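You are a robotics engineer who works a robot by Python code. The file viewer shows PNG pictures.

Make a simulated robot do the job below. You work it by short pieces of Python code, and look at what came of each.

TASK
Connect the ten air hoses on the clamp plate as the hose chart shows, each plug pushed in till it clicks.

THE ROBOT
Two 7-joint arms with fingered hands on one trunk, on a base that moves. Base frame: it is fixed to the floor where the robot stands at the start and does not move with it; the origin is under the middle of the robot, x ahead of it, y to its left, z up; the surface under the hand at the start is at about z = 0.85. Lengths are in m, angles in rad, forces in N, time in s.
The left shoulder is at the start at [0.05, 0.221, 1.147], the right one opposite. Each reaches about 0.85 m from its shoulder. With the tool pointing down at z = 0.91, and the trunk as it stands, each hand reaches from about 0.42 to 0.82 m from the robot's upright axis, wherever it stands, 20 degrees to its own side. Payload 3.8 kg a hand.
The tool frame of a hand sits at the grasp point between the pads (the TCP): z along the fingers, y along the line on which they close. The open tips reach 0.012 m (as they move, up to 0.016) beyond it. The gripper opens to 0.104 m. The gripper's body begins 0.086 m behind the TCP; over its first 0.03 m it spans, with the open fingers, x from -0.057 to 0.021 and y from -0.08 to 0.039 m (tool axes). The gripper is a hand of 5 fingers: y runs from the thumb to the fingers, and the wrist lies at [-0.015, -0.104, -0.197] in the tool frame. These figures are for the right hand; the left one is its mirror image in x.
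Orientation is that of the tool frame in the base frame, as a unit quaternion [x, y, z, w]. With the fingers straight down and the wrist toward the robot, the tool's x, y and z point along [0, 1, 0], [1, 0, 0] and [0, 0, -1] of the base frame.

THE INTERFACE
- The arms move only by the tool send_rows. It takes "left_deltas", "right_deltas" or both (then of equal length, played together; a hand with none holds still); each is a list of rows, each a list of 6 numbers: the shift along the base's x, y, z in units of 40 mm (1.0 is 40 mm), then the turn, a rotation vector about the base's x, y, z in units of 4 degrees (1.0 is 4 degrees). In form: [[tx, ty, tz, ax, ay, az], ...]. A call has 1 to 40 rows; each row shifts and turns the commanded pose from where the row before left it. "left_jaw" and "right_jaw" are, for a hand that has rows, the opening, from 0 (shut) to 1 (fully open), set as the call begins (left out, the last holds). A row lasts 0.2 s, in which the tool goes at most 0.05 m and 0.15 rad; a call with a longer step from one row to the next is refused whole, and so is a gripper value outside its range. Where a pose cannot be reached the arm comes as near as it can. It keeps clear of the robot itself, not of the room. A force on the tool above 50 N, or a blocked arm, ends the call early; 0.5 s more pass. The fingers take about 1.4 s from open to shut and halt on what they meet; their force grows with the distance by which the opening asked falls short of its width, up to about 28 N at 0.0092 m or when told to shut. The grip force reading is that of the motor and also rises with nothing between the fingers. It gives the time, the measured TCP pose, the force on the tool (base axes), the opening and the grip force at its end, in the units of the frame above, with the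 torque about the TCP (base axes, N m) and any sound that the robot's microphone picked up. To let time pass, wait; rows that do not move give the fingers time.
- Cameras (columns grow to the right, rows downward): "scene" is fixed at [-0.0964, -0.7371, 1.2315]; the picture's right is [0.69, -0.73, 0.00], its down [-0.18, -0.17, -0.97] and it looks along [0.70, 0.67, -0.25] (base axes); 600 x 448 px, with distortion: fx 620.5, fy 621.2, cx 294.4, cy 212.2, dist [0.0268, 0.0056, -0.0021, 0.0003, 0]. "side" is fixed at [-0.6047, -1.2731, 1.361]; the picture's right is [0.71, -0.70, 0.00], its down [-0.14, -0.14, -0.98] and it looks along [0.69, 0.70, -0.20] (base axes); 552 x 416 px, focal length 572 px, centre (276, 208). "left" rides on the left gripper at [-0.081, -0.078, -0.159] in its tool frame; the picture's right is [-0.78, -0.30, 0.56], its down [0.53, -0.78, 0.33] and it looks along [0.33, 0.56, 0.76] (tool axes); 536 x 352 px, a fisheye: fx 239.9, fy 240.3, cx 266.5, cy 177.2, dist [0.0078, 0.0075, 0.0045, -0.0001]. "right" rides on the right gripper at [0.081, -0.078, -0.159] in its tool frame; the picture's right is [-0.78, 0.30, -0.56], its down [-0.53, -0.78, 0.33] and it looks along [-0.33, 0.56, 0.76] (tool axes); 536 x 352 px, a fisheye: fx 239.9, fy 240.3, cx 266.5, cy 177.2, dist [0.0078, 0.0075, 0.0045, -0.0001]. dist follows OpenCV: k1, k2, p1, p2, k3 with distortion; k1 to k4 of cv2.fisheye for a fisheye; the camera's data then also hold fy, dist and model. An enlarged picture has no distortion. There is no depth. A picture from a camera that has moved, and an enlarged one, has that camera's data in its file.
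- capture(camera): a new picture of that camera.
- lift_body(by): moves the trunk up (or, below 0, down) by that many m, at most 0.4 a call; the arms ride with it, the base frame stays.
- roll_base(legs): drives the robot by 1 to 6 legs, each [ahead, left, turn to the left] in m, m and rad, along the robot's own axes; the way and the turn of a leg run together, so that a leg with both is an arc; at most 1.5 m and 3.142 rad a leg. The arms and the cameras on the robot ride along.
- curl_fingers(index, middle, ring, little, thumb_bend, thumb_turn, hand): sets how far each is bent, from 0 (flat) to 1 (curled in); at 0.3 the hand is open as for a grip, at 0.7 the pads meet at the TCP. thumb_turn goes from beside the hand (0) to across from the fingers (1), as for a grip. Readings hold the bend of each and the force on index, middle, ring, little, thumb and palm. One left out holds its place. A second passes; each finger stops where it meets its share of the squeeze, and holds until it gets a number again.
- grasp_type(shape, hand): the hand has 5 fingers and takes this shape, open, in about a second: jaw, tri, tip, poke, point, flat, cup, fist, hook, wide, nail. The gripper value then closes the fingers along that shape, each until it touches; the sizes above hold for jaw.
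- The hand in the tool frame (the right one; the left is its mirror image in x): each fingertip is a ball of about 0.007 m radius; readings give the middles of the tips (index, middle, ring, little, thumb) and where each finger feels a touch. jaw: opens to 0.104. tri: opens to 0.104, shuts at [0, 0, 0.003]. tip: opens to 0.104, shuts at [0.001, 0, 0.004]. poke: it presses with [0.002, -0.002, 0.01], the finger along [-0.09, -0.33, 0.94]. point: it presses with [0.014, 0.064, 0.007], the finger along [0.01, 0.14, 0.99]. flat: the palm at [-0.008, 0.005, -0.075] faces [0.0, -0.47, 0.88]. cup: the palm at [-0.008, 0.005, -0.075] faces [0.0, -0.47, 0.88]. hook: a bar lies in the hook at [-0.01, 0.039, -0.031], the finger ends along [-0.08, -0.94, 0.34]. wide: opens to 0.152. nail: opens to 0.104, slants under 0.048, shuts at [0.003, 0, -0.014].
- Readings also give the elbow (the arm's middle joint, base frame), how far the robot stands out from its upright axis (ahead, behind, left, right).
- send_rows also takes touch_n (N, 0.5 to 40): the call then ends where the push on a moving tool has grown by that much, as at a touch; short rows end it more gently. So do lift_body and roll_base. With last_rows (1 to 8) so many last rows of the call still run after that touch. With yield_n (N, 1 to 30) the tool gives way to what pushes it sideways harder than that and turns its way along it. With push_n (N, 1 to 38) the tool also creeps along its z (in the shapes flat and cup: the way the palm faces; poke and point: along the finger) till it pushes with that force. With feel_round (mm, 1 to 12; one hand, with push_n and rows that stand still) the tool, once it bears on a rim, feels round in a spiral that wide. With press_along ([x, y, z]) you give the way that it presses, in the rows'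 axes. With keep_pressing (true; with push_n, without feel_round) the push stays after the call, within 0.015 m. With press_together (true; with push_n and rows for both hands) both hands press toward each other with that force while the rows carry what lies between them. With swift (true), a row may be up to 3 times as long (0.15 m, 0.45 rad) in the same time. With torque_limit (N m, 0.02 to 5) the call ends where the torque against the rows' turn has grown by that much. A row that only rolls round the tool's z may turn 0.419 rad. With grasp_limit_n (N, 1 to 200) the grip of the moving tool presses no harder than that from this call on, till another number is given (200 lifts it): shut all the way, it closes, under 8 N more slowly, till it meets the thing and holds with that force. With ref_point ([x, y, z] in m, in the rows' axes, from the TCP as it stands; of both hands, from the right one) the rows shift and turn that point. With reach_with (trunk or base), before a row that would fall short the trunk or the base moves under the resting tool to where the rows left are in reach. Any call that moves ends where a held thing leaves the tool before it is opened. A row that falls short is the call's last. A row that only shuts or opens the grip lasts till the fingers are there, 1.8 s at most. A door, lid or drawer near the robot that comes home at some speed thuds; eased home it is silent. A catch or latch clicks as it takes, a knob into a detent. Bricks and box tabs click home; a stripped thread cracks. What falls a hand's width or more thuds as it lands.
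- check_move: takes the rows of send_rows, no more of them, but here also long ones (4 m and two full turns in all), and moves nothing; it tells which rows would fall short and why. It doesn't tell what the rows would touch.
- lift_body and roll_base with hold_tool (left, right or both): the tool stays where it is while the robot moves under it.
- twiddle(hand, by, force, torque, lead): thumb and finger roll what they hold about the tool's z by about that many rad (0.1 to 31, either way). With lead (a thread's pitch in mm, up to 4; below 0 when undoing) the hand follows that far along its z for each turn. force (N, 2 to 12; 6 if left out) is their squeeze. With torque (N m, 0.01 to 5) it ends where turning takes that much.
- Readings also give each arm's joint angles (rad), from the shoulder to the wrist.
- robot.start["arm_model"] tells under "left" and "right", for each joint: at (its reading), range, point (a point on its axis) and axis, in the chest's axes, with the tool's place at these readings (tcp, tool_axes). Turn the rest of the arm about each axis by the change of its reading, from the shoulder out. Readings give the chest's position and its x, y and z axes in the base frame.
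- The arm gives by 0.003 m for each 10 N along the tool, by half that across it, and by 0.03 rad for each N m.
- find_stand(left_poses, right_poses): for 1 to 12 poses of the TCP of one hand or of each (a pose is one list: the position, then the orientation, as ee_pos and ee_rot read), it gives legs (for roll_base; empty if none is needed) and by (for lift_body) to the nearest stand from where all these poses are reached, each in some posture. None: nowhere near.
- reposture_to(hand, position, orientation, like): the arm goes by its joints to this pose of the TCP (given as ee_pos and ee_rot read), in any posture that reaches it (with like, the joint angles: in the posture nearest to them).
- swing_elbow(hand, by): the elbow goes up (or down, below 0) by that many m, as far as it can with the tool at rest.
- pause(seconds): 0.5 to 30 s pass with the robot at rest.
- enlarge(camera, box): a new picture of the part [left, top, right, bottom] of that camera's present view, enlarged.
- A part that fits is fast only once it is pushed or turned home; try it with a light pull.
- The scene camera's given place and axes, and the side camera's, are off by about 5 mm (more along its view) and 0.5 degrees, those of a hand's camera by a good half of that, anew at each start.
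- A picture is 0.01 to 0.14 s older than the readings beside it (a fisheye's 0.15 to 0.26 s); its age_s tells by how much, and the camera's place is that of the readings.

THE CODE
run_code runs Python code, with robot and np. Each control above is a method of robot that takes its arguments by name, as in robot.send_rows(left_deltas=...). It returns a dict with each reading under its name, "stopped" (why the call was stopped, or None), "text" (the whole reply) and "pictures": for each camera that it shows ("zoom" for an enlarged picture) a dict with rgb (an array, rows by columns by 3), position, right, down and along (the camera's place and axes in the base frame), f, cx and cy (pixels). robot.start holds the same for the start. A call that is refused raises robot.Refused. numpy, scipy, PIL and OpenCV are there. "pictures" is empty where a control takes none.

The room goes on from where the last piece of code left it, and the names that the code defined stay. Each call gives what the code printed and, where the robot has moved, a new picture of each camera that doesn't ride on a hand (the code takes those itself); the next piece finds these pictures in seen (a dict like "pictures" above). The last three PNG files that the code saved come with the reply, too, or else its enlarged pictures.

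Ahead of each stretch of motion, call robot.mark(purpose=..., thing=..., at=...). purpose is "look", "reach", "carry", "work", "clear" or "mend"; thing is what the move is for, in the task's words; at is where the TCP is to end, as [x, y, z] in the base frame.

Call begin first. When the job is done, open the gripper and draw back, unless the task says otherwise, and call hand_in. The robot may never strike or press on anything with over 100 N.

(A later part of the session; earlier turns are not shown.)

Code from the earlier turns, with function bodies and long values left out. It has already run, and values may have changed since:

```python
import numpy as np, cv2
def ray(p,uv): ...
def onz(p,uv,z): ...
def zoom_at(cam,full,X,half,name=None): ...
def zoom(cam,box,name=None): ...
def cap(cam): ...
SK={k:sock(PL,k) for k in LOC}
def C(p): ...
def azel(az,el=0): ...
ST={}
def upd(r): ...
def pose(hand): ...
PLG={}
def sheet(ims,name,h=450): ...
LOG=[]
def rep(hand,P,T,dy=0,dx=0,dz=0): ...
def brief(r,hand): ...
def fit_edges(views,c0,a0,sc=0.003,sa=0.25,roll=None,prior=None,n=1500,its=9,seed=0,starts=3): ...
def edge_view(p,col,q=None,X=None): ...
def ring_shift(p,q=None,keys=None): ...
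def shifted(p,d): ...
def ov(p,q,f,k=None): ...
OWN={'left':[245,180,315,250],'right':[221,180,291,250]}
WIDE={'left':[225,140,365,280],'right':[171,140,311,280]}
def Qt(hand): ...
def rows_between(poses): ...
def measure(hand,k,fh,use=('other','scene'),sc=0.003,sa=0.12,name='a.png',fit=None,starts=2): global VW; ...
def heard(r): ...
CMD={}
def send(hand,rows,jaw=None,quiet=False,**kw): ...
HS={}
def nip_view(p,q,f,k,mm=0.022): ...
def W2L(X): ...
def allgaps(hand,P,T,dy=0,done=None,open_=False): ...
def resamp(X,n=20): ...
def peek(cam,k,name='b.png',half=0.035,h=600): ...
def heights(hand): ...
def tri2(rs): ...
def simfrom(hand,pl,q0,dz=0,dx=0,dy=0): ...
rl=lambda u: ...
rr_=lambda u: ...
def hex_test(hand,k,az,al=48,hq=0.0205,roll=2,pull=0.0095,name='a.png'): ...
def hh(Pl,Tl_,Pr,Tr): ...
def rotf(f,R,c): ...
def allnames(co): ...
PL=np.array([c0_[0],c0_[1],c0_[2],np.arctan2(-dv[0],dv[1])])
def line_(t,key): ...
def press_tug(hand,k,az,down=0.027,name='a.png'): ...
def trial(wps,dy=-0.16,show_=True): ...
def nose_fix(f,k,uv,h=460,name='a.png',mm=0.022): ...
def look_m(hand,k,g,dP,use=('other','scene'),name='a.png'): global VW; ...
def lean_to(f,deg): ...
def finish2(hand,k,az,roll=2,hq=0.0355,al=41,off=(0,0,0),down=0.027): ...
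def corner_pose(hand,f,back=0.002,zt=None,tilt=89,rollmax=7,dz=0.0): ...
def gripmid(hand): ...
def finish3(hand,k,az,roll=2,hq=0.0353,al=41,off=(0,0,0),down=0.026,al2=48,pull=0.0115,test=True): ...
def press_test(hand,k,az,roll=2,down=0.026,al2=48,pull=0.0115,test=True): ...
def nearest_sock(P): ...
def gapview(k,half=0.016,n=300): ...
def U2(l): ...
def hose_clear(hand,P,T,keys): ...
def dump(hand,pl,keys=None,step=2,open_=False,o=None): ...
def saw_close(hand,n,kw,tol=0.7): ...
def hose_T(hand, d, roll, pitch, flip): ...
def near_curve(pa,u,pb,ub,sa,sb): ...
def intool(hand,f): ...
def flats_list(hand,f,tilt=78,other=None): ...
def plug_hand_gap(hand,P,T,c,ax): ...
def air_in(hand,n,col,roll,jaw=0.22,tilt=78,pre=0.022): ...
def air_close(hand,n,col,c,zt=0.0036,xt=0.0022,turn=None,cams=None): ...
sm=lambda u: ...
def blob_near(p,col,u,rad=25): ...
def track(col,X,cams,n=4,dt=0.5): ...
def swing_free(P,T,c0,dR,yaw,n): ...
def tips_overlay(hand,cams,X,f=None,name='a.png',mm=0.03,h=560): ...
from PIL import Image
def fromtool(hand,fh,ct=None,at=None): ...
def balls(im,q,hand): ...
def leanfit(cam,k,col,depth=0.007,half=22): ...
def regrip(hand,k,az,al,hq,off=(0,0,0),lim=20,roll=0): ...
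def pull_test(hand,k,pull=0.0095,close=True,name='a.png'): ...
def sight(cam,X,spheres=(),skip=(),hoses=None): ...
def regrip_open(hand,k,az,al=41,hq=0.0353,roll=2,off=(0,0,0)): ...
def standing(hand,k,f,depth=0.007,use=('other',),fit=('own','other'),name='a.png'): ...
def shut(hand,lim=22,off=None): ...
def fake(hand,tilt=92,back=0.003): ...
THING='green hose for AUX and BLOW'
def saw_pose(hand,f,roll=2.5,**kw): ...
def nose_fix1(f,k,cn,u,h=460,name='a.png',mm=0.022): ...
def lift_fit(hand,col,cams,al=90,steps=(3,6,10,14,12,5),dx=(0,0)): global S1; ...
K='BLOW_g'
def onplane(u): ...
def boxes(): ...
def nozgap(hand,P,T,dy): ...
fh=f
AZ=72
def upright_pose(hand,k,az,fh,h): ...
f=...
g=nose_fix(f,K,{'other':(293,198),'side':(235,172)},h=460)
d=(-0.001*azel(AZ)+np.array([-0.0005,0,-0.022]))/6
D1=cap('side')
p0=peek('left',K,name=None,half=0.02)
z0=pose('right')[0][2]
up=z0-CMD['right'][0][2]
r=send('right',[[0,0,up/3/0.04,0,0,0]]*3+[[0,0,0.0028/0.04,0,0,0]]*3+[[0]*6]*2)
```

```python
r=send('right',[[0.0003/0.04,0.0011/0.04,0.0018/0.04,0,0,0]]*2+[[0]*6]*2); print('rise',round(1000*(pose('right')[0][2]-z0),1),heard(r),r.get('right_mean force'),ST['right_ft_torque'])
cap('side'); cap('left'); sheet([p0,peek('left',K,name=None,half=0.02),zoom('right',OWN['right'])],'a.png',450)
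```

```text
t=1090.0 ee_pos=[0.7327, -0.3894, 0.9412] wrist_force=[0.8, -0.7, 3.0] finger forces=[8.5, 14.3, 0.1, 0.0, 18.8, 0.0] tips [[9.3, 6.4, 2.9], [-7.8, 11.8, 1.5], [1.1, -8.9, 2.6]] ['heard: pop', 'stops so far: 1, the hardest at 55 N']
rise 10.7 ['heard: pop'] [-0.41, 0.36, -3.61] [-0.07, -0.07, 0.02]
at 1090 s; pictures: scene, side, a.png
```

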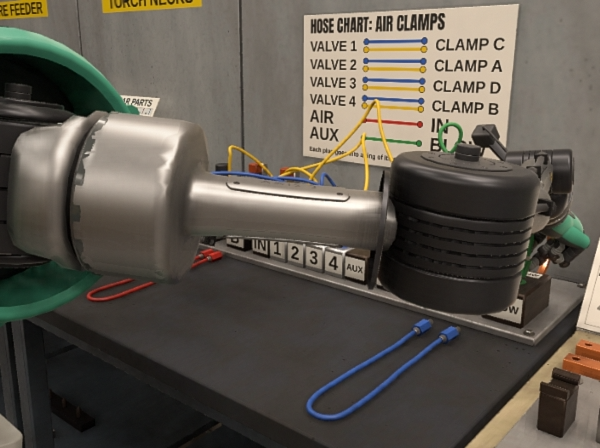

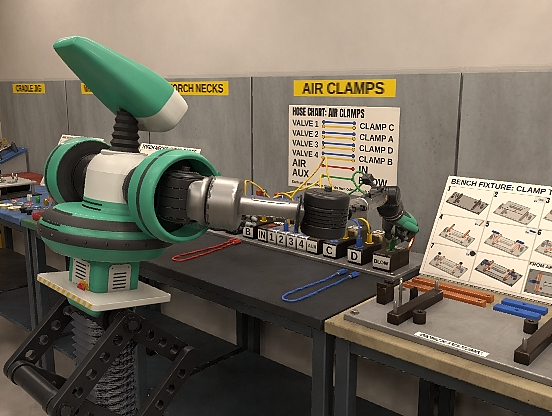

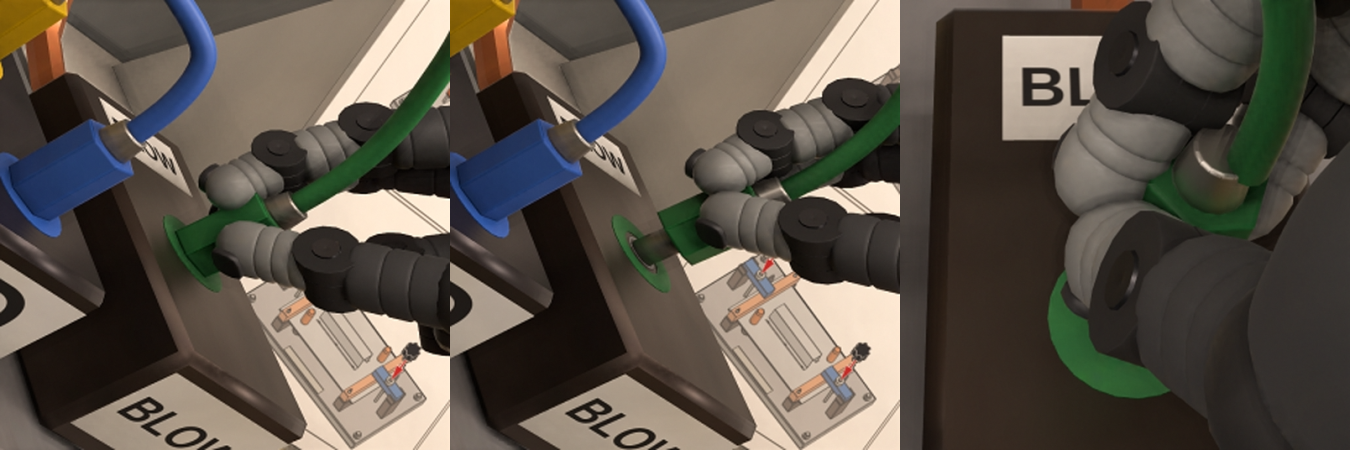

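```python
cap('side'); cap('left'); cap('right'); S1=cap('scene'); D1=cap('side'); P,T=pose('right')
g=dict(fh); g['at']=T.T@np.array([0,0.1,-1]); g['at']/=np.linalg.norm(g['at']); g['ct']=T.T@(SK[K]+[0,0,0.027]-P)
f=measure('right',K,g,use=('other','side'),fit=('own','other','side'),name=None,sc=0.003,sa=0.2,starts=3)
sheet(f['ims'][:2]+[nip_view(*VW[cn],f,K) for cn in ('other','side')],'a.png',420)
import re
def fld(t,k):
    m=re.search(r'^'+re.escape(k)+r': (.*)$',t,re.M); return eval(m.group(1)) if m else None
for t in LOG:
    for hd in('left','right'):
        try: F=fld(t,hd+'_mean force'); W=fld(t,hd+'_wrist_force'); P_=fld(t,hd+'_ee_pos')
        except Exception: continue
        if P_ is None: continue
        k=min(SK,key=lambda k:np.linalg.norm(SK[k][:2]-P_[:2]))
        if np.linalg.norm(SK[k][:2]-P_[:2])<0.012 and P_[2]<0.965 and ((F and F[2]<-3) or W[2]<-4 or ('pop' in t)): print(fld(t,'t'),hd,k,'z',P_[2],'F',F or W,'tq',fld(t,hd+'_ft_torque'),re.findall('heard: .*',t))
```

```text
held: centre [-9.   0.7  2.8] tilt 14.2 side -7.2 alts [(35.0, [0.0, 0.0, 0.0]), (34.7, [-0.0, 0.0, 0.0]), (34.3, [-0.1, 0.1, 0.0])]
own shift [-0.6 -0.6] 154 other [0.1 0.7] 171 | tip - socket (mm) [ 0.1  0.7 -3.3] lean (deg) [ 1.  15.8]
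53.0 right D_b z 0.9515 F [0.7, -3.3, -4.9] tq [-0.03, -0.02, -0.02] []
367.0 right D_y z 0.9418 F [-0.4, -0.6, -10.6] tq [-0.08, 0.03, 0.0] []
396.2 right 3_y z 0.9493 F [-1.4, 0.2, -4.7] tq [-0.04, 0.03, 0.0] []
397.5 right 3_y z 0.9581 F [0.71, 0.11, 0.92] tq [-0.01, -0.03, -0.07] ['heard: pop']
402.5 right 3_y z 0.9564 F [1.3, -1.7, -4.7] tq [-0.06, -0.09, 0.01] []
413.1 right 3_y z 0.9456 F [4.0, 2.3, -7.1] tq [-0.04, -0.11, 0.03] []
420.2 right 4_b z 0.9485 F [1.3, -0.5, -8.4] tq [-0.1, -0.02, 0.05] []
432.3 left 3_b z 0.9401 F [0.5, -1.8, -6.7] tq [0.05, 0.0, 0.01] []
433.1 left 3_b z 0.9428 F [1.55, -1.55, -8.16] tq [0.06, -0.01, -0.01] []
441.0 left B_b z 0.9398 F [3.3, -2.4, -8.1] tq [0.09, -0.12, -0.09] []
577.5 left B_y z 0.944 F [-3.1, 1.3, -6.7] tq [0.05, 0.1, 0.05] []
599.4 right 4_y z 0.9463 F [1.6, -0.3, -7.2] tq [-0.03, -0.07, -0.02] []
676.4 left 2_y z 0.9481 F [-1.8, 2.1, -5.9] tq [0.18, 0.0, -0.02] []
681.0 left 2_y z 0.9542 F [0.4, 1.4, 0.5] tq [0.12, 0.01, -0.06] ['heard: pop']
723.5 left 2_y z 0.9438 F [1.5, -3.4, -4.8] tq [0.11, -0.02, 0.03] []
725.2 left 2_y z 0.9482 F [1.92, -3.14, -5.05] tq [0.03, -0.03, -0.06] []
730.0 left 2_y z 0.9389 F [-0.57, -4.17, -8.26] tq [0.12, 0.08, 0.09] []
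771.3 left A_y z 0.9389 F [0.69, -3.27, -9.32] tq [-0.02, 0.07, 0.04] []
831.6 left 2_b z 0.9403 F [-2.06, 0.32, -6.55] tq [0.08, 0.07, 0.01] []
832.3 left 2_b z 0.9413 F [-2.87, 0.14, -9.79] tq [0.06, 0.07, 0.0] []
861.4 left A_b z 0.9455 F [-1.91, 1.34, -9.36] tq [0.03, 0.01, 0.04] []
967.6 right C_y z 0.9408 F [-1.53, -0.76, -7.78] tq [-0.12, -0.07, 0.02] []
975.1 right D_b z 0.9411 F [-1.7, 0.4, -9.55] tq [-0.02, 0.09, -0.02] []
993.6 left 1_y z 0.9411 F [-0.76, -0.81, -7.63] tq [0.16, 0.0, 0.01] []
1051.6 right AUX_g z 0.9366 F [-3.29, 1.47, -10.57] tq [-0.01, 0.08, 0.03] []
1088.0 right BLOW_g z 0.9317 F [1.27, 3.9, -6.76] tq [-0.03, -0.01, 0.0] []
1090.0 right BLOW_g z 0.9412 F [-0.41, 0.36, -3.61] tq [-0.07, -0.07, 0.02] ['heard: pop']
at 1091 s; pictures: a.png
```

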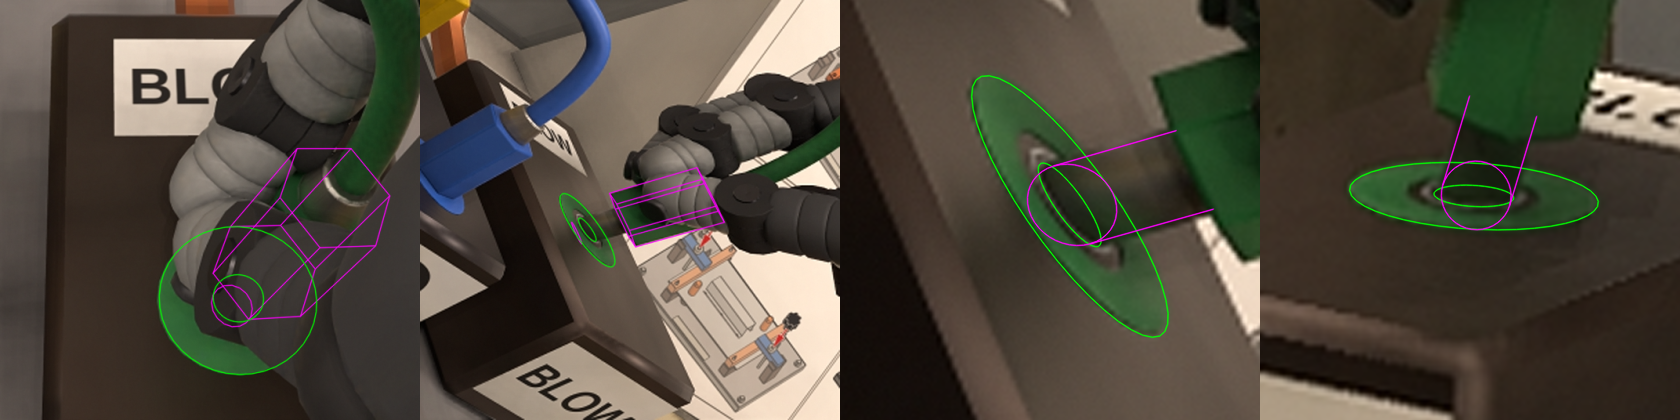

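```python
r=upd(robot.pause(seconds=0.5)); brief(r,'right'); print(r.get('right_touch'),r.get('right_mean force'),CMD['right'][0])
P,T=pose('right'); print(np.round(1000*(P+np.array(ST['right_fingertips'])[[0,1,4]]@T.T-SK[K]),1),np.round(1000*(f['c']-SK[K]),1),np.round(T,2))
cap('side'); cap('left'); D1=cap('side'); sheet([peek('left',K,name=None,half=0.02),zoom_at('side',C(D1),SK[K]+[0,0,0.02],34),zoom('right',OWN['right'])],'a.png',450)
```

```text
t=1091.6 ee_pos=[0.7332, -0.3857, 0.9432] wrist_force=[2.3, 3.0, 5.2] finger forces=[0.0, 16.3, 0.1, 0.0, 24.0, 0.1] tips [[3.6, 1.7, 1.9], [-5.5, 12.1, 4.9], [-0.3, -6.1, 0.3]] ['stops so far: 1, the hardest at 55 N']
[None, [-0.0054, 0.0079, 0.0038], None, None, [-0.0012, -0.0021, 0.0012]] [2.35, 2.97, 5.0] [ 0.73138841 -0.38779853  0.9425    ]
[[ 3.4  6.2 31.8]
 [11.7 -3.3 25.3]
 [-5.3  4.6 30.7]] [-0.3 -6.7 22.7] [[ 0.24  0.95  0.21]
 [ 0.83 -0.31  0.46]
 [ 0.5   0.06 -0.87]]
at 1092 s; pictures: scene, side, a.png
```

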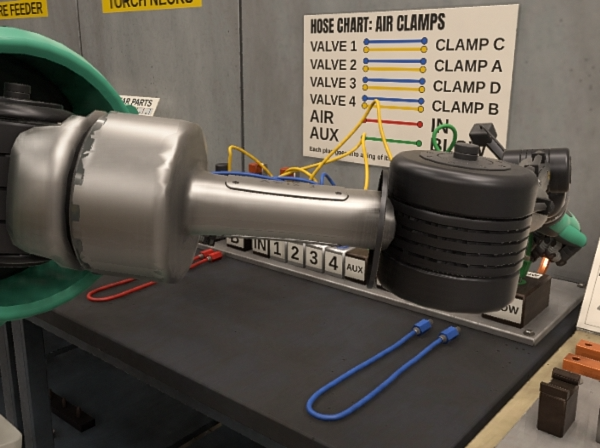

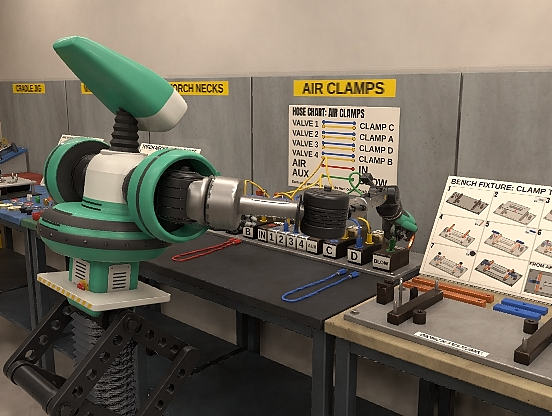

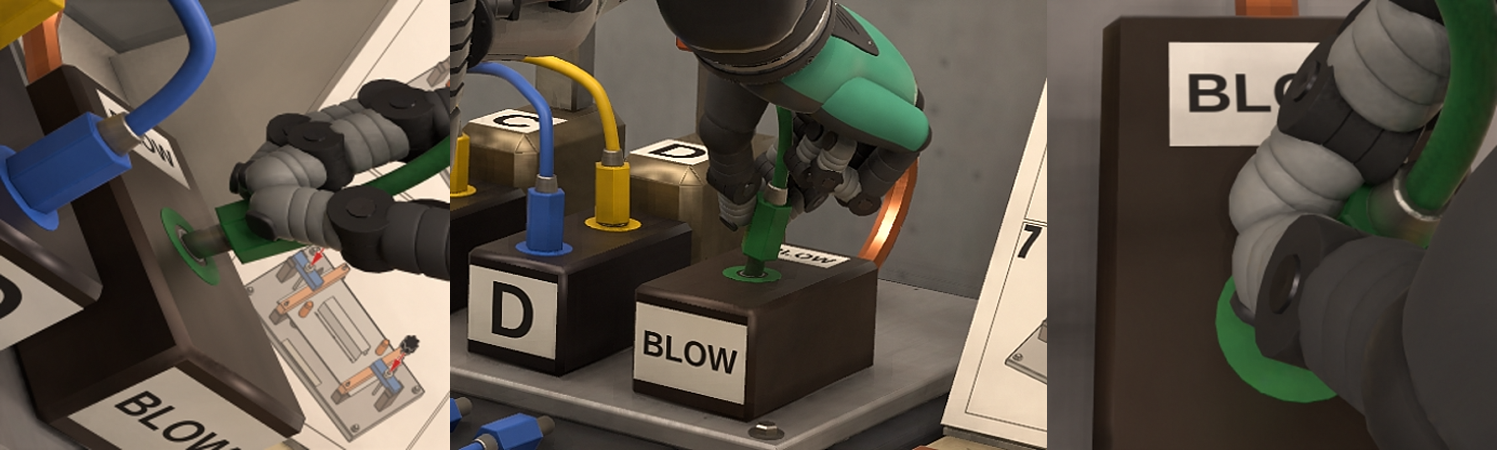

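```python
robot.mark(purpose='mend',thing=THING,at=list(map(float,pose('right')[0])))
P,T=pose('right'); Pc,Tc=CMD['right']
r=send('right',rows_between([(Pc,Tc),(P,T),(P,T),(P,T)]),jaw=0.21,grasp_limit_n=200); print(heard(r))
cap('side'); cap('left'); cap('right'); S1=cap('scene'); D1=cap('side')
g=standing('right',K,f,depth=0.005,use=('other','side'),fit=('own','other','side'),name=None)
sheet(g['ims'][:2]+[nip_view(*VW[cn],g,K) for cn in ('other','side')],'a.png',420)
```

```text
t=1092.9 ee_pos=[0.7343, -0.3885, 0.9372] wrist_force=[-0.5, 0.0, 0.0] finger forces=[0.0, 0.0, 0.0, 0.1, 0.1, 0.1] tips [[8.0, 20.4, 3.1], [-6.3, 18.5, 4.9], [0.1, -19.3, 3.3]] ['stops so far: 1, the hardest at 55 N']
[]
held: centre [-4.  -2.2  6.9] tilt 17.9 side -16.4 alts [(-12.0, [0.0, 0.0, 0.0]), (-14.2, [1.8, -0.8, -0.4])]
own shift [1.1 0.6] 151 other [0.6 1.7] 232 | tip - socket (mm) [-5.2  6.8 -8.4] lean (deg) [-8.7 14.8]
collar - socket [ 2.2 -3.3 31.7] collar - grip point [ 0.4 -5.2  9.3]
Traceback (most recent call last):
  File "code641", line 5, in <module>
    g=standing('right',K,f,depth=0.005,use=('other','side'),fit=('own','other','side'),name=None)
  File "code573", line 8, in standing
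    print('collar - socket',np.round(1000*(top-SK[k]),1),'collar - grip point',np.round(1000*(top-P-T@Qt(hand)),1)); sheet(g['ims'],name,460); g['off']=top-P-T@Qt(hand); return g
                                                                                                                     ~~~~~^^^^^^^^^^^^^^^^^^^
ValueError: unknown file extension:
at 1093 s; pictures: scene, side, 3454_zoom.png, 3455_zoom.png, 3456_zoom.png
```

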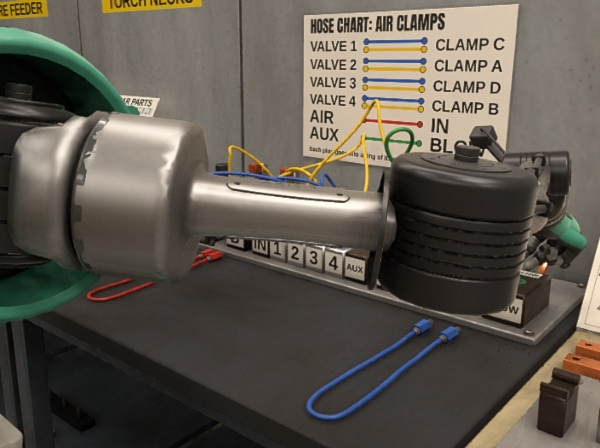

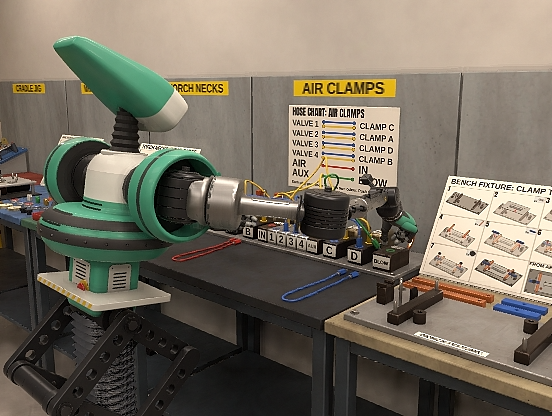

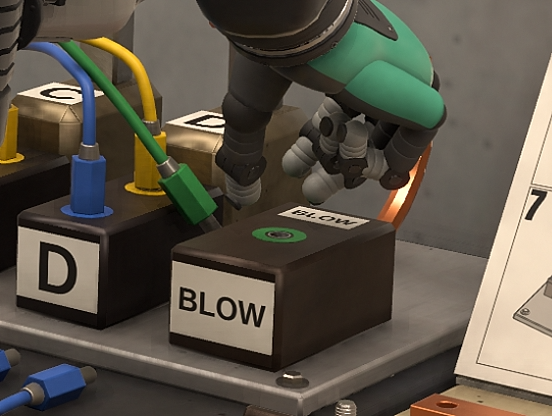

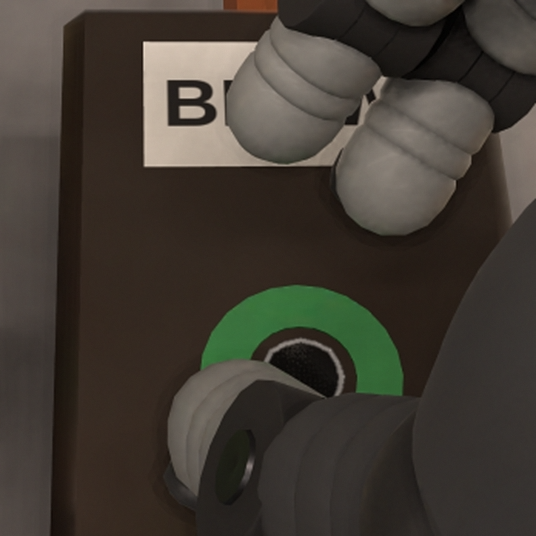

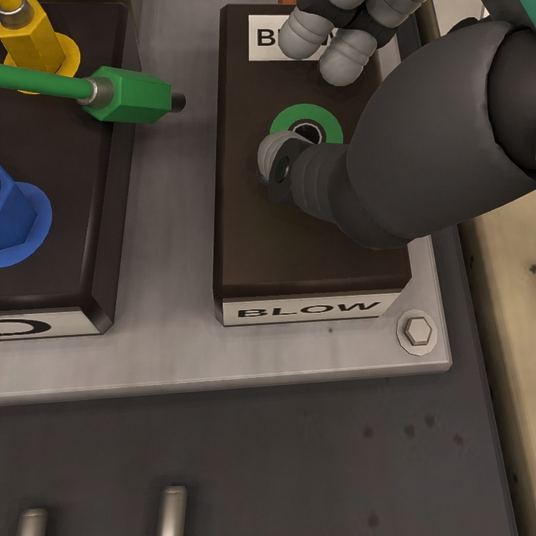

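```python
r=upd(robot.pause(seconds=1.0)); cap('side'); cap('left'); cap('right'); S1=cap('scene'); D1=cap('side')
pr=zoom('right',[60,60,360,350]); pl_=zoom('left',[290,100,450,290]); pd=zoom_at('side',C(D1),np.array([0.74,-0.33,0.93]),34); pw=zoom('right',WIDE['right'])
sheet([pr,pl_],'a.png',700); sheet([pd,pw],'b.png',560)
```

```text
at 1095 s; pictures: scene, side, a.png, b.png
```

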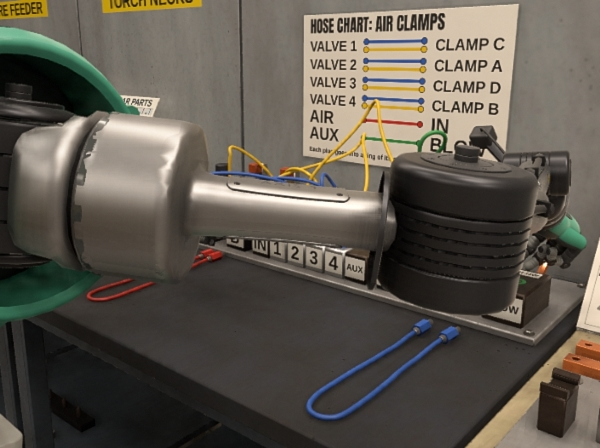

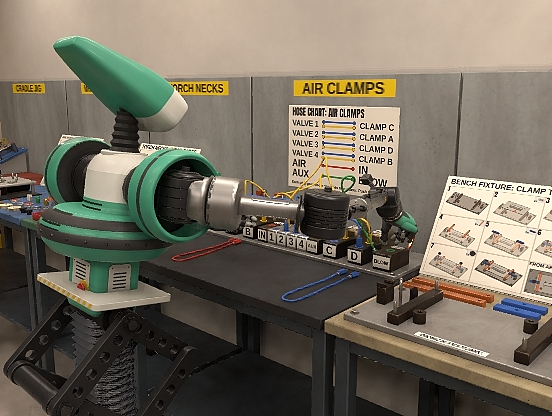

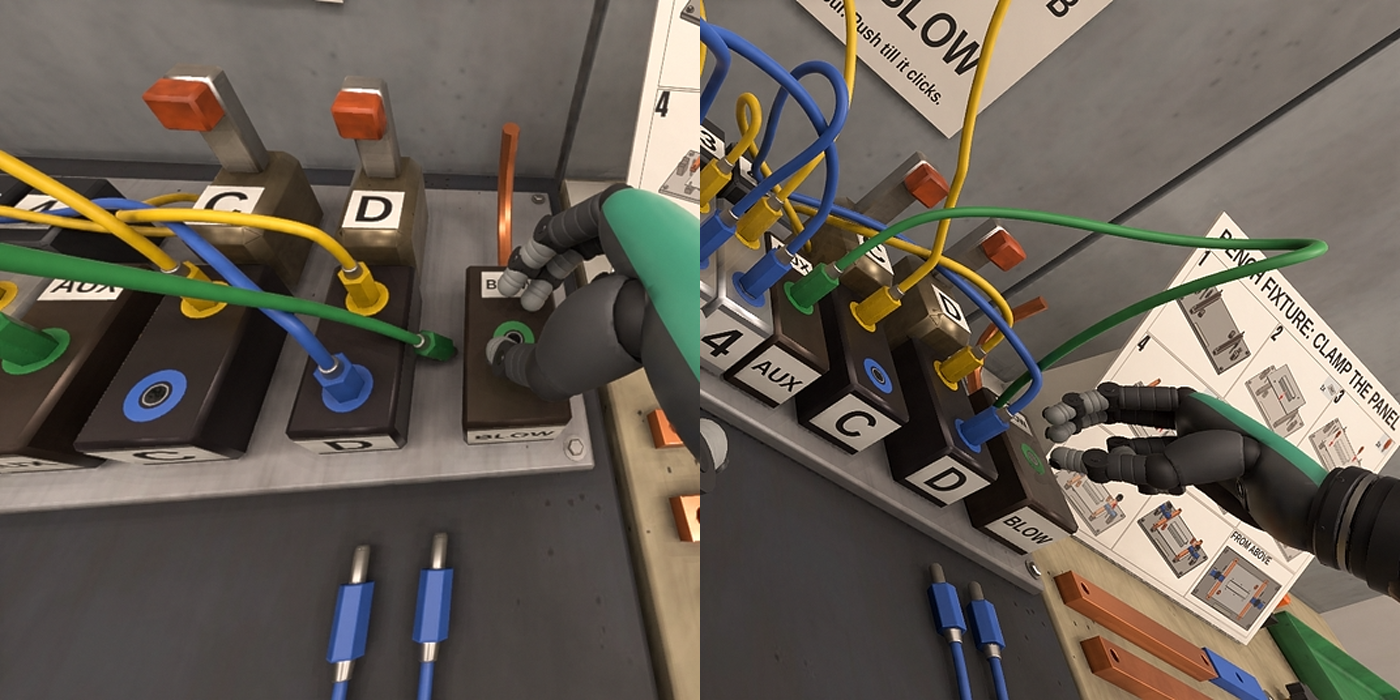

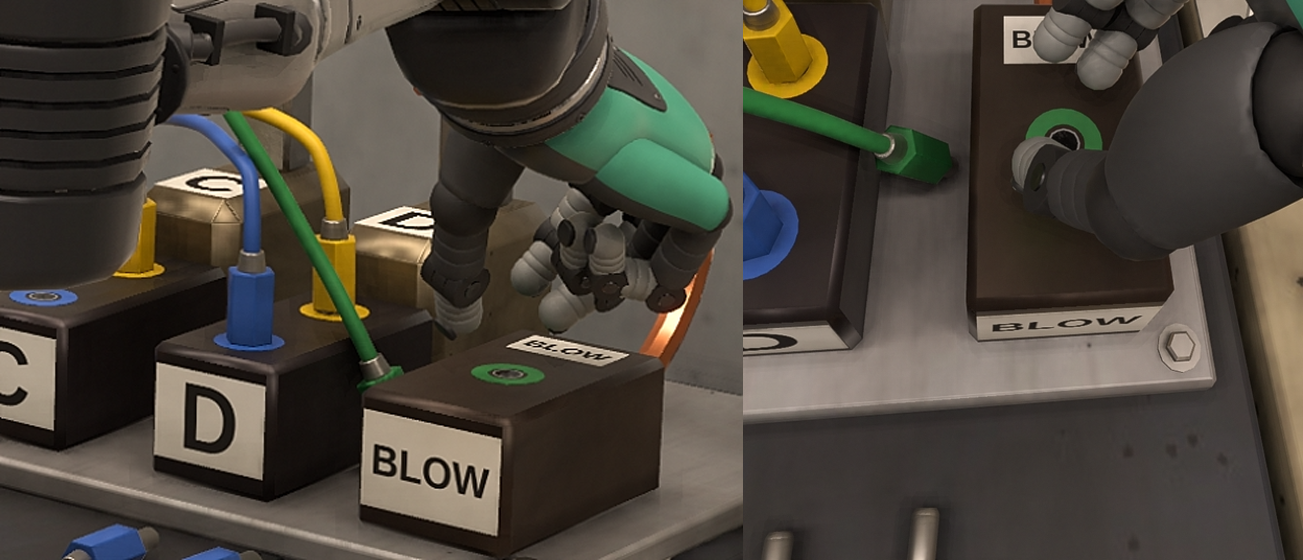

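```python
d_,n_=ring_shift(pw); print(d_,n_); qw=shifted(pw,d_); s=536/560
for nm,u in (('BLOW left top edge front',(975-743,290)),('BLOW left top edge back',(977-743,20)),('D right top edge front',(843-743,298)),('D right top back',(876-743,15)),('BLOW right top front',(1163-743,278))):
    print(nm,np.round(W2L(onz(qw,np.array(u)*s,0.912)[None]),4))
fer,e=tri2([ray(qw,np.array([884-743,143])*s),ray(C(pd),np.array([369,358])*416/560)]); print('ferrule top',np.round(fer,4),e)
a0=np.array([0.0,-0.45,-0.89]); a0/=np.linalg.norm(a0); X=fer+0.02*a0; pa=zoom_at('right',C(cap('right')),X,30); qa=shifted(pa,d_)
f=fit_edges([edge_view(pa,'g',qa,X)],X,a0,sc=0.002,sa=0.12,its=14,starts=4,n=1300,prior=lambda Cn,F:0.5*(np.linalg.norm(Cn-fer,axis=1)-0.0195)**2/0.001**2+0.5*((Cn[:,2]-0.888)/0.002)**2)
print(np.round(f['c'],4),np.round(f['ax'],3),'tip',np.round(f['tip'],4),'local',np.round(W2L(np.array([f['c'],f['tip']])),4),f['alts'])
sheet([ov(pa,qa,f),ov(pd,C(pd),f)],'a.png',560); PLG['gG']=f
```

```text
[0.001231   0.00017839 0.        ] 284
BLOW left top edge front [[-0.0185 -0.3244  0.912 ]]
BLOW left top edge back [[ 0.073  -0.3236  0.912 ]]
D right top edge front [[-0.0187 -0.289   0.912 ]]
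D right top back [[ 0.0752 -0.2881  0.912 ]]
BLOW right top front [[-0.0181 -0.3783  0.912 ]]
ferrule top [ 0.7337 -0.3305  0.9054] [0.0003657440667575939, 0.00036574406675766]
[ 0.7373 -0.3384  0.8884] [ 0.216 -0.4   -0.891] tip [ 0.7432 -0.3492  0.8643] local [[ 0.0323 -0.3022  0.8884]
 [ 0.0375 -0.3132  0.8643]] [(45.7, [0.0, 0.0, 0.0]), (45.7, [0.1, 0.0, -0.2]), (45.6, [0.1, 0.0, -0.2]), (45.2, [0.0, -0.0, -0.0])]
at 1095 s; pictures: a.png
```

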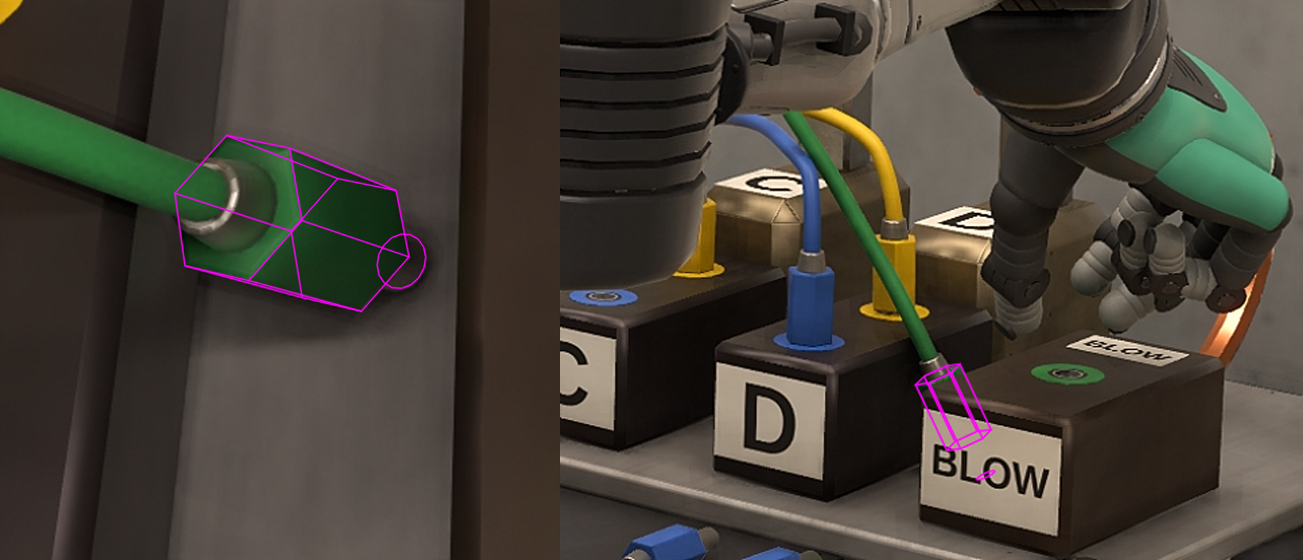

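```python
def boxes():
    B=[(-0.02,0.075,-0.13,0.13,PL[2]),(0.078,0.125,-0.083,0.083,PL[2]+0.012),(-0.045,0.2,-0.41,0.41,0.863),(-0.5,0.3,-0.5,0.5,0.85),(0.235,0.5,-1,1,2)]
    for y in(0.172,0.262,-0.172,-0.262): B+=[(-0.022,0.077,y-0.027,y+0.027,PL[2]),(0.083,0.16,y-0.023,y+0.023,0.935),(0.115,0.155,y-0.012,y+0.012,1.008)]
    for y in(0.352,-0.352): B+=[(-0.02,0.075,y-0.029,y+0.029,PL[2])]
    return B+[(0.09,0.15,0.33,0.375,0.99),(0.125,0.16,-0.356,-0.348,0.978)]
pd2=zoom('side',[290,150,430,270]); pr2=cap('right'); sheet([pl_,pd2],'a.png',700); Image.fromarray(pr2['rgb']).resize((1072,704)).save('b.png')
```

```text
at 1095 s; pictures: a.png, b.png
```

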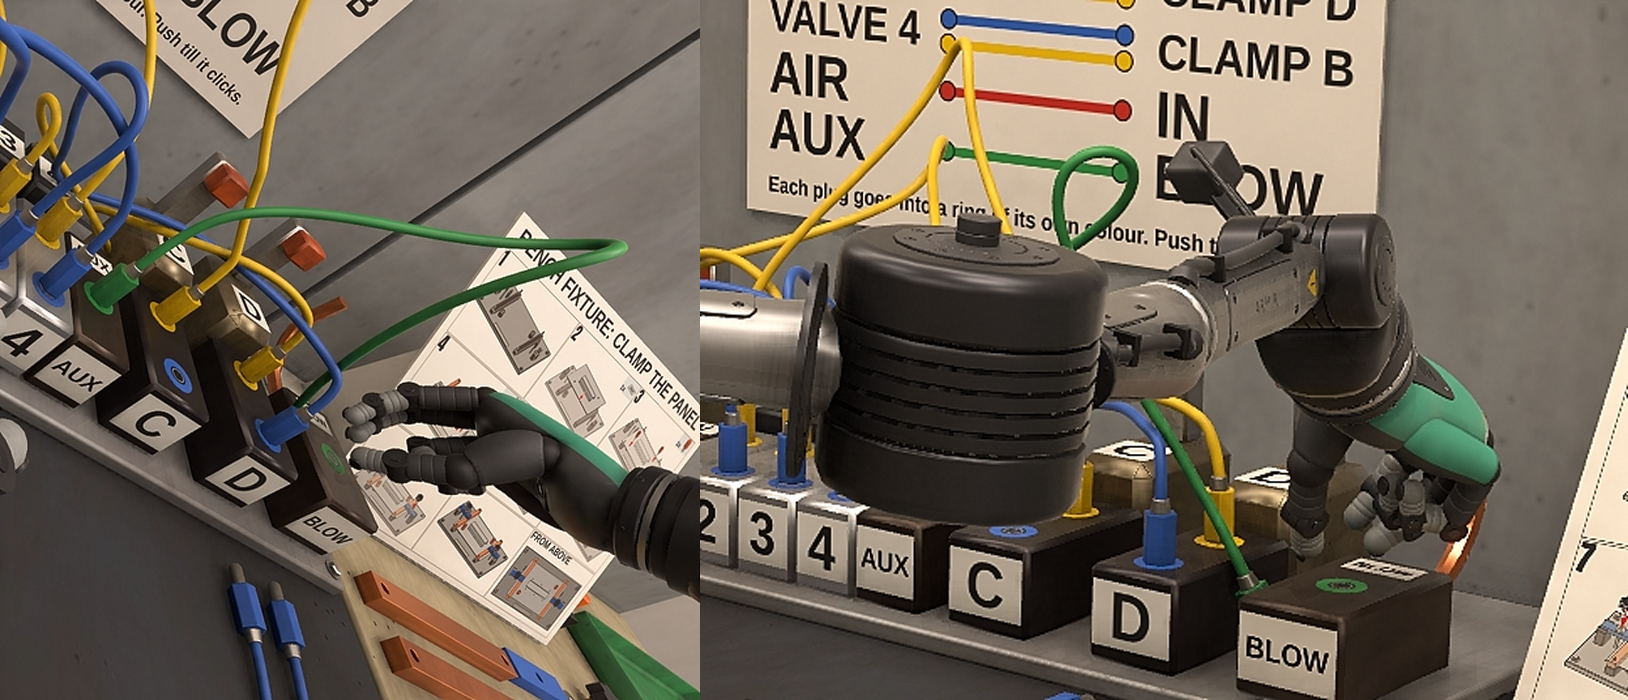

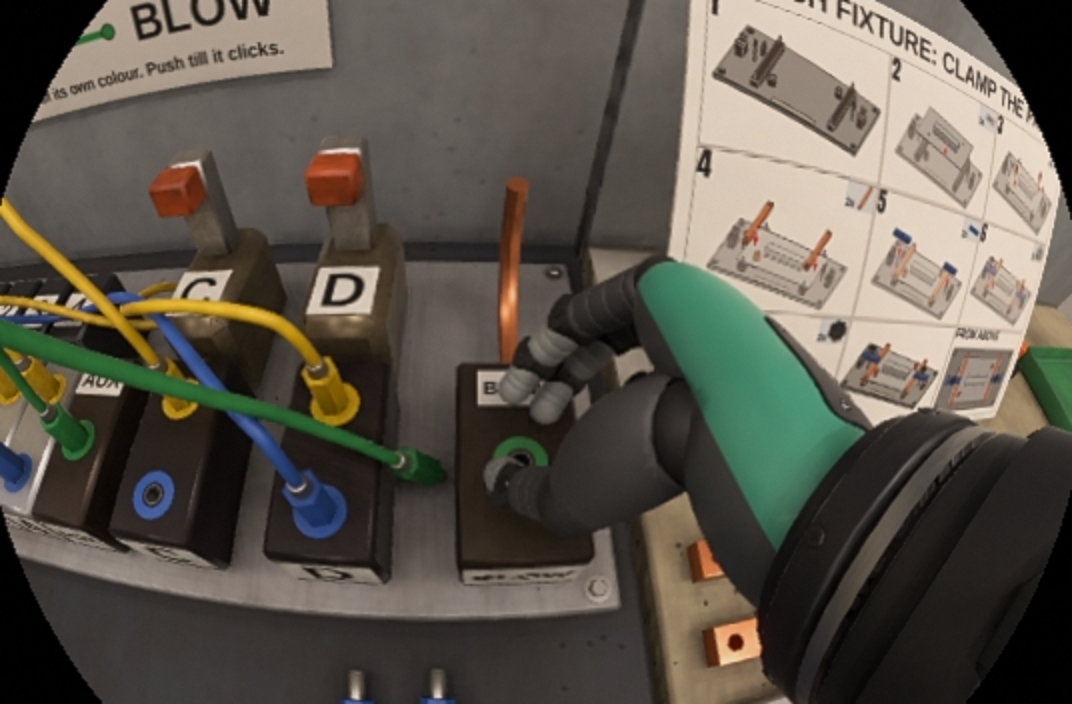

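```python
s=536/700
ul=[(300,400),(330,368),(370,340),(430,308),(500,282),(560,265),(610,254)]
for u in ul[:5]:
    X_,e_,i_=near_curve(pl_,u,pr2,[(395,459),(330,433),(240,403),(150,378),(60,348),(0,331)],s,0.5); print(u,np.round(X_,3),round(e_,4),i_)
sd=416/700
for u in [(500,282),(560,265),(610,254),(626,246),(590,243),(520,243),(450,235)]:
    for nm,cv in (('plug side',[(1068-700,250),(1058-700,205),(1068-700,170),(1090-700,153),(1115-700,150)]),('aux side',[(1115-700,150),(1133-700,172),(1120-700,200),(1095-700,228),(1072-700,248)])):
        X_,e_,i_=near_curve(pl_,u,pd2,cv,s,sd)
        if e_<0.003 and 30<i_<199: print(u,nm,np.round(X_,3),round(e_,4),i_)
print(pose('left')[0])
```

```text
(300, 400) [ 0.729 -0.314  0.935] 0.0002 63
(330, 368) [ 0.72  -0.292  0.97 ] 0.0 93
(370, 340) [ 0.708 -0.276  1.003] 0.0 127
(430, 308) [ 0.693 -0.262  1.041] 0.0 174
(500, 282) [ 0.683 -0.265  1.068] 0.0064 199
(500, 282) plug side [ 0.677 -0.255  1.074] 0.0 60
(500, 282) aux side [ 0.684 -0.262  1.074] 0.0 174
(560, 265) plug side [ 0.67  -0.257  1.097] 0.0001 106
(560, 265) aux side [ 0.692 -0.281  1.097] 0.0001 104
(610, 254) plug side [ 0.671 -0.267  1.114] 0.0 146
(610, 254) aux side [ 0.687 -0.286  1.115] 0.0 59
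(626, 246) plug side [ 0.679 -0.278  1.121] 0.0006 181
(626, 246) aux side [ 0.68  -0.278  1.121] 0.0 38
(590, 243) plug side [ 0.676 -0.261  1.111] 0.0001 143
(590, 243) aux side [ 0.695 -0.281  1.113] 0.0 62
(520, 243) plug side [ 0.684 -0.246  1.091] 0.0 101
(520, 243) aux side [ 0.706 -0.268  1.092] 0.0001 110
(450, 235) plug side [ 0.701 -0.234  1.072] 0.0 68
(450, 235) aux side [ 0.713 -0.245  1.072] 0.0001 161
[ 0.5319 -0.0247  0.963 ]
at 1095 s; pictures: none, as the robot has not moved
```

```python
HG=np.array([[0.7337,-0.3305,0.905],[0.729,-0.314,0.935],[0.72,-0.292,0.97],[0.708,-0.276,1.003],[0.693,-0.262,1.041],[0.677,-0.255,1.074],[0.67,-0.257,1.097],[0.679,-0.278,1.121],[0.695,-0.281,1.113],[0.706,-0.268,1.092],[0.713,-0.245,1.072],[0.722,-0.2,1.04],[0.724,-0.16,1.0],[0.72,-0.143,0.945]])
HS['g']=resamp(HG[6:],16); HS['1Cy']=np.array([[0.753,-0.207,0.945],[0.752,-0.2,1.0],[0.75,-0.17,1.06],[0.75,-0.14,1.12],[0.75,-0.11,1.16]])
Xp=np.array([0.7025,-0.2705,1.017]); d=HG[3]-HG[4]; d/=np.linalg.norm(d); print(d)
for pitch in (-15,0,15):
  for ro in range(-180,180,20):
    T_=hose_T('left',d,ro,pitch,1); P_=Xp-T_@Qt('left'); z=T_[:,2]
    if z[0]<0.1 and z[1]>-0.3: continue
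    b=rep('left',P_,T_)
    if b: print(pitch,ro,'z',np.round(z,2),b,allgaps('left',P_,T_,0.008),hose_clear('left',P_,T_,['g','1Cy','3Db','3Dy','4Bb']),int(1000*hh(P_,T_,*pose('right'))))
```

```text
[ 0.34733763 -0.32418179 -0.879922  ]
0 -180 z [ 0.64 -0.6   0.48] ([1.05, -0.33, -1.12, 0.62, -1.5, -0.99, -2.31], 0.08, [0.29, 0.0, 0.99]) [53 15 36 33] [26, 38, 23, 31, 91] 101
0 -160 z [ 0.37 -0.81  0.45] ([0.86, -0.36, -0.44, 0.69, 0.26, 0.58, 1.48], 0.04, [0.27, 0.01, 0.96]) [60  5 26 28] [18, 26, 16, 23, 70] 106
15 -180 z [ 0.71 -0.66  0.23] ([0.85, -0.27, -0.83, 1.02, 1.77, 0.74, 0.18], 0.13, [0.26, 0.02, 0.95]) [71 33 50 46] [20, 40, 30, 35, 89] 101
15 -160 z [ 0.45 -0.87  0.2 ] ([0.71, -0.34, -0.39, 1.06, 0.39, 0.14, 1.1], 0.06, [0.24, 0.01, 0.93]) [78 32 41 38] [11, 28, 27, 30, 67] 106
15 -140 z [ 0.14 -0.98  0.12] ([1.01, -0.05, -0.8, 0.86, 0.03, 0.33, 1.94], 0.35, [0.3, 0.08, 0.97]) [68 29 23 14] [-5, 11, 15, 14, 32] 111
15 160 z [ 0.9  -0.39  0.2 ] ([1.15, -0.4, -1.21, 0.72, 2.29, 1.27, 0.33], 0.0, [0.29, -0.02, 1.02]) [72 39 45 40] [31, 54, 30, 42, 113] 96
at 1095 s; pictures: none, as the robot has not moved
```

```python
for Xp,d in ((np.array([0.7025,-0.2705,1.017]),HG[3]-HG[4]),(np.array([0.689,-0.26,1.049]),HG[4]-HG[5]+HG[3]-HG[4])):
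  d=d/np.linalg.norm(d)
  for pitch in (15,25,35):
    for ro in range(-170,-100,10):
        T_=hose_T('left',d,ro,pitch,1); P_=Xp-T_@Qt('left'); z=T_[:,2]; b=rep('left',P_,T_)
        if b and b[1]>0.15: print(Xp[2],pitch,ro,'z',np.round(z,2),b,allgaps('left',P_,T_,0.008),hose_clear('left',P_,T_,['g','1Cy','3Db','3Dy','4Bb']),int(1000*hh(P_,T_,*pose('right'))))
print(ST['left_joint angles'])
```

```text
1.017 15 -170 z [ 0.59 -0.78  0.22] ([1.13, -0.02, -1.31, 1.06, 2.12, 0.82, 0.4], 0.38, [0.32, 0.09, 0.99]) [74 33 51 48] [15, 33, 30, 32, 78] 103
1.017 15 -150 z [ 0.3  -0.94  0.17] ([0.82, -0.2, -0.52, 0.99, -0.17, 0.19, 1.83], 0.2, [0.27, 0.05, 0.94]) [74 31 31 25] [4, 22, 21, 26, 52] 108
1.017 15 -140 z [ 0.14 -0.98  0.12] ([1.01, -0.05, -0.8, 0.86, 0.03, 0.33, 1.94], 0.35, [0.3, 0.08, 0.97]) [68 29 23 14] [-5, 11, 15, 14, 32] 111
1.017 15 -130 z [-0.02 -1.    0.07] ([1.21, -0.04, -1.07, 0.62, 0.12, 0.56, 2.08], 0.36, [0.33, 0.08, 1.02]) [65 23 12  3] [-15, -2, 10, 2, 7] 114
1.017 25 -150 z [ 0.34 -0.94  0.  ] ([0.84, -0.12, -0.62, 1.15, -0.22, -0.07, 1.9], 0.28, [0.27, 0.07, 0.94]) [76 50 40 31] [0, 25, 30, 31, 55] 108
1.017 25 -140 z [ 0.2  -0.98 -0.04] ([1.04, 0.04, -0.9, 1.04, 0.11, 0.08, 1.87], 0.44, [0.31, 0.11, 0.97]) [71 51 35 23] [-6, 17, 24, 23, 38] 111
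1.017 25 -130 z [ 0.05 -0.99 -0.1 ] ([1.22, 0.08, -1.12, 0.88, 0.05, 0.3, 2.12], 0.48, [0.33, 0.12, 1.02]) [68 51 30 16] [-15, 3, 19, 14, 17] 114
1.017 25 -120 z [-0.1  -0.98 -0.16] ([1.41, 0.01, -1.43, 0.59, 0.23, 0.59, 2.17], 0.41, [0.35, 0.1, 1.06]) [66 46 22  7] [-20, -9, 5, 8, -10] 114
1.017 35 -170 z [ 0.62 -0.77 -0.12] ([0.83, -0.19, -0.74, 1.27, -0.68, -0.66, 2.38], 0.21, [0.27, 0.05, 0.94]) [89 60 63 49] [8, 37, 31, 36, 80] 103
1.017 35 -160 z [ 0.5  -0.85 -0.14] ([0.86, -0.11, -0.74, 1.28, -0.48, -0.49, 2.2], 0.3, [0.28, 0.07, 0.94]) [84 63 54 45] [2, 32, 31, 35, 70] 106
1.017 35 -150 z [ 0.38 -0.91 -0.17] ([0.92, -0.03, -0.76, 1.24, -0.16, -0.32, 1.91], 0.37, [0.29, 0.09, 0.95]) [78 66 50 39] [-2, 29, 31, 35, 60] 108
1.017 35 -140 z [ 0.24 -0.95 -0.21] ([1.16, 0.14, -1.1, 1.16, -0.21, -0.16, 2.32], 0.55, [0.33, 0.14, 1.0]) [74 69 47 35] [-8, 20, 32, 29, 35] 111
1.017 35 -130 z [ 0.11 -0.96 -0.25] ([1.34, 0.18, -1.32, 1.03, 0.45, 0.08, 1.83], 0.58, [0.34, 0.14, 1.04]) [72 70 46 31] [-12, 8, 28, 22, 4] 114
1.017 35 -120 z [-0.02 -0.95 -0.31] ([1.52, 0.13, -1.61, 0.83, 0.42, 0.35, 2.05], 0.53, [0.36, 0.13, 1.09]) [71 57 47 31] [-17, -6, 26, 17, -23] 115
1.017 35 -110 z [-0.15 -0.92 -0.37] ([1.53, -0.03, -1.6, 0.47, 0.11, 0.67, 2.28], 0.37, [0.36, 0.08, 1.09]) [71 46 48 31] [-7, -14, 5, 14, -39] 113
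1.049 15 -170 z [ 0.7  -0.68  0.21] ([0.8, -0.22, -0.8, 1.2, 1.83, 0.72, -0.04], 0.18, [0.26, 0.04, 0.93]) [107  69  77  70] [8, 52, 60, 65, 90] 97
1.049 15 -140 z [ 0.29 -0.95  0.12] ([0.81, -0.1, -0.6, 1.19, -0.19, 0.05, 1.89], 0.3, [0.27, 0.08, 0.93]) [95 70 57 43] [-6, 36, 52, 48, 54] 105
1.049 15 -130 z [ 0.14 -0.99  0.06] ([1.02, 0.08, -0.88, 1.09, 0.1, 0.19, 1.91], 0.48, [0.31, 0.12, 0.97]) [91 69 53 38] [-10, 22, 49, 43, 33] 108
1.049 15 -120 z [-0.02 -1.   -0.  ] ([1.25, 0.14, -1.18, 0.92, 0.25, 0.4, 2.03], 0.54, [0.34, 0.13, 1.02]) [89 64 44 31] [-13, 8, 32, 39, 5] 110
1.049 15 -110 z [-0.17 -0.98 -0.07] ([1.21, -0.06, -0.7, 0.64, -0.72, 0.73, 2.53], 0.34, [0.33, 0.08, 1.02]) [87 57 34 21] [-10, -3, 4, 37, -22] 107
1.049 25 -170 z [ 0.73 -0.68  0.04] ([0.79, -0.23, -0.76, 1.3, -1.02, -0.76, 2.69], 0.17, [0.26, 0.03, 0.93]) [109  82  85  76] [6, 55, 67, 69, 91] 96
1.049 25 -160 z [ 0.61 -0.79  0.02] ([0.73, -0.22, -0.64, 1.35, -0.91, -0.5, 2.45], 0.18, [0.24, 0.04, 0.92]) [105  83  76  65] [2, 48, 67, 68, 80] 99
1.049 25 -150 z [ 0.48 -0.88 -0.01] ([0.75, -0.16, -0.6, 1.35, -0.57, -0.32, 2.12], 0.24, [0.25, 0.06, 0.92]) [102  87  70  57] [0, 44, 64, 62, 71] 102
1.049 25 -140 z [ 0.34 -0.94 -0.05] ([0.92, 0.04, -0.79, 1.31, -0.37, -0.22, 2.2], 0.44, [0.29, 0.11, 0.95]) [99 89 68 53] [-5, 40, 61, 56, 57] 105
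1.049 25 -130 z [ 0.2  -0.97 -0.1 ] ([1.08, 0.16, -0.97, 1.23, -0.12, -0.05, 2.14], 0.56, [0.32, 0.14, 0.99]) [96 91 69 53] [-8, 28, 59, 51, 22] 108
1.049 25 -120 z [ 0.05 -0.99 -0.16] ([1.3, 0.22, -1.24, 1.09, 0.19, 0.17, 2.05], 0.62, [0.34, 0.16, 1.04]) [94 81 67 52] [-12, 13, 50, 48, -11] 109
1.049 25 -110 z [-0.09 -0.97 -0.23] ([1.52, 0.18, -1.57, 0.88, 0.39, 0.44, 2.1], 0.58, [0.36, 0.15, 1.09]) [94 70 65 49] [-10, 0, 29, 46, -42] 106
1.049 35 -170 z [ 0.73 -0.67 -0.13] ([0.96, -0.12, -0.93, 1.35, -0.65, -1.0, 2.53], 0.28, [0.29, 0.06, 0.96]) [111  94  95  83] [4, 57, 68, 71, 94] 94
1.049 35 -160 z [ 0.63 -0.76 -0.15] ([0.86, -0.12, -0.78, 1.41, -0.6, -0.75, 2.27], 0.28, [0.27, 0.07, 0.94]) [107  95  87  75] [1, 51, 68, 70, 84] 99
1.049 35 -150 z [ 0.51 -0.84 -0.18] ([0.98, 0.05, -0.91, 1.42, -0.39, -0.63, 2.27], 0.45, [0.3, 0.11, 0.96]) [104  98  81  67] [-1, 47, 68, 70, 76] 102
1.049 35 -140 z [ 0.39 -0.9  -0.21] ([1.05, 0.13, -0.95, 1.39, -0.17, -0.45, 2.11], 0.53, [0.31, 0.14, 0.98]) [102 102  80  64] [-4, 44, 68, 65, 63] 105
1.049 35 -130 z [ 0.26 -0.93 -0.26] ([1.12, 0.18, -0.98, 1.32, 0.23, -0.28, 1.73], 0.58, [0.32, 0.15, 0.99]) [100 101  82  66] [-10, 33, 69, 61, 30] 108
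1.049 35 -120 z [ 0.12 -0.94 -0.32] ([1.41, 0.28, -1.35, 1.21, 0.4, -0.04, 1.88], 0.68, [0.35, 0.17, 1.06]) [99 91 84 68] [-9, 18, 67, 57, 0] 109
1.049 35 -110 z [-0.01 -0.93 -0.38] ([1.65, 0.24, -1.72, 1.04, 0.57, 0.25, 1.96], 0.64, [0.36, 0.16, 1.12]) [99 81 85 68] [-10, 6, 56, 56, -15] 105
[0.476, 1.002, -0.771, 2.29, -0.173, -0.658, 2.56]
at 1095 s; pictures: none, as the robot has not moved
```

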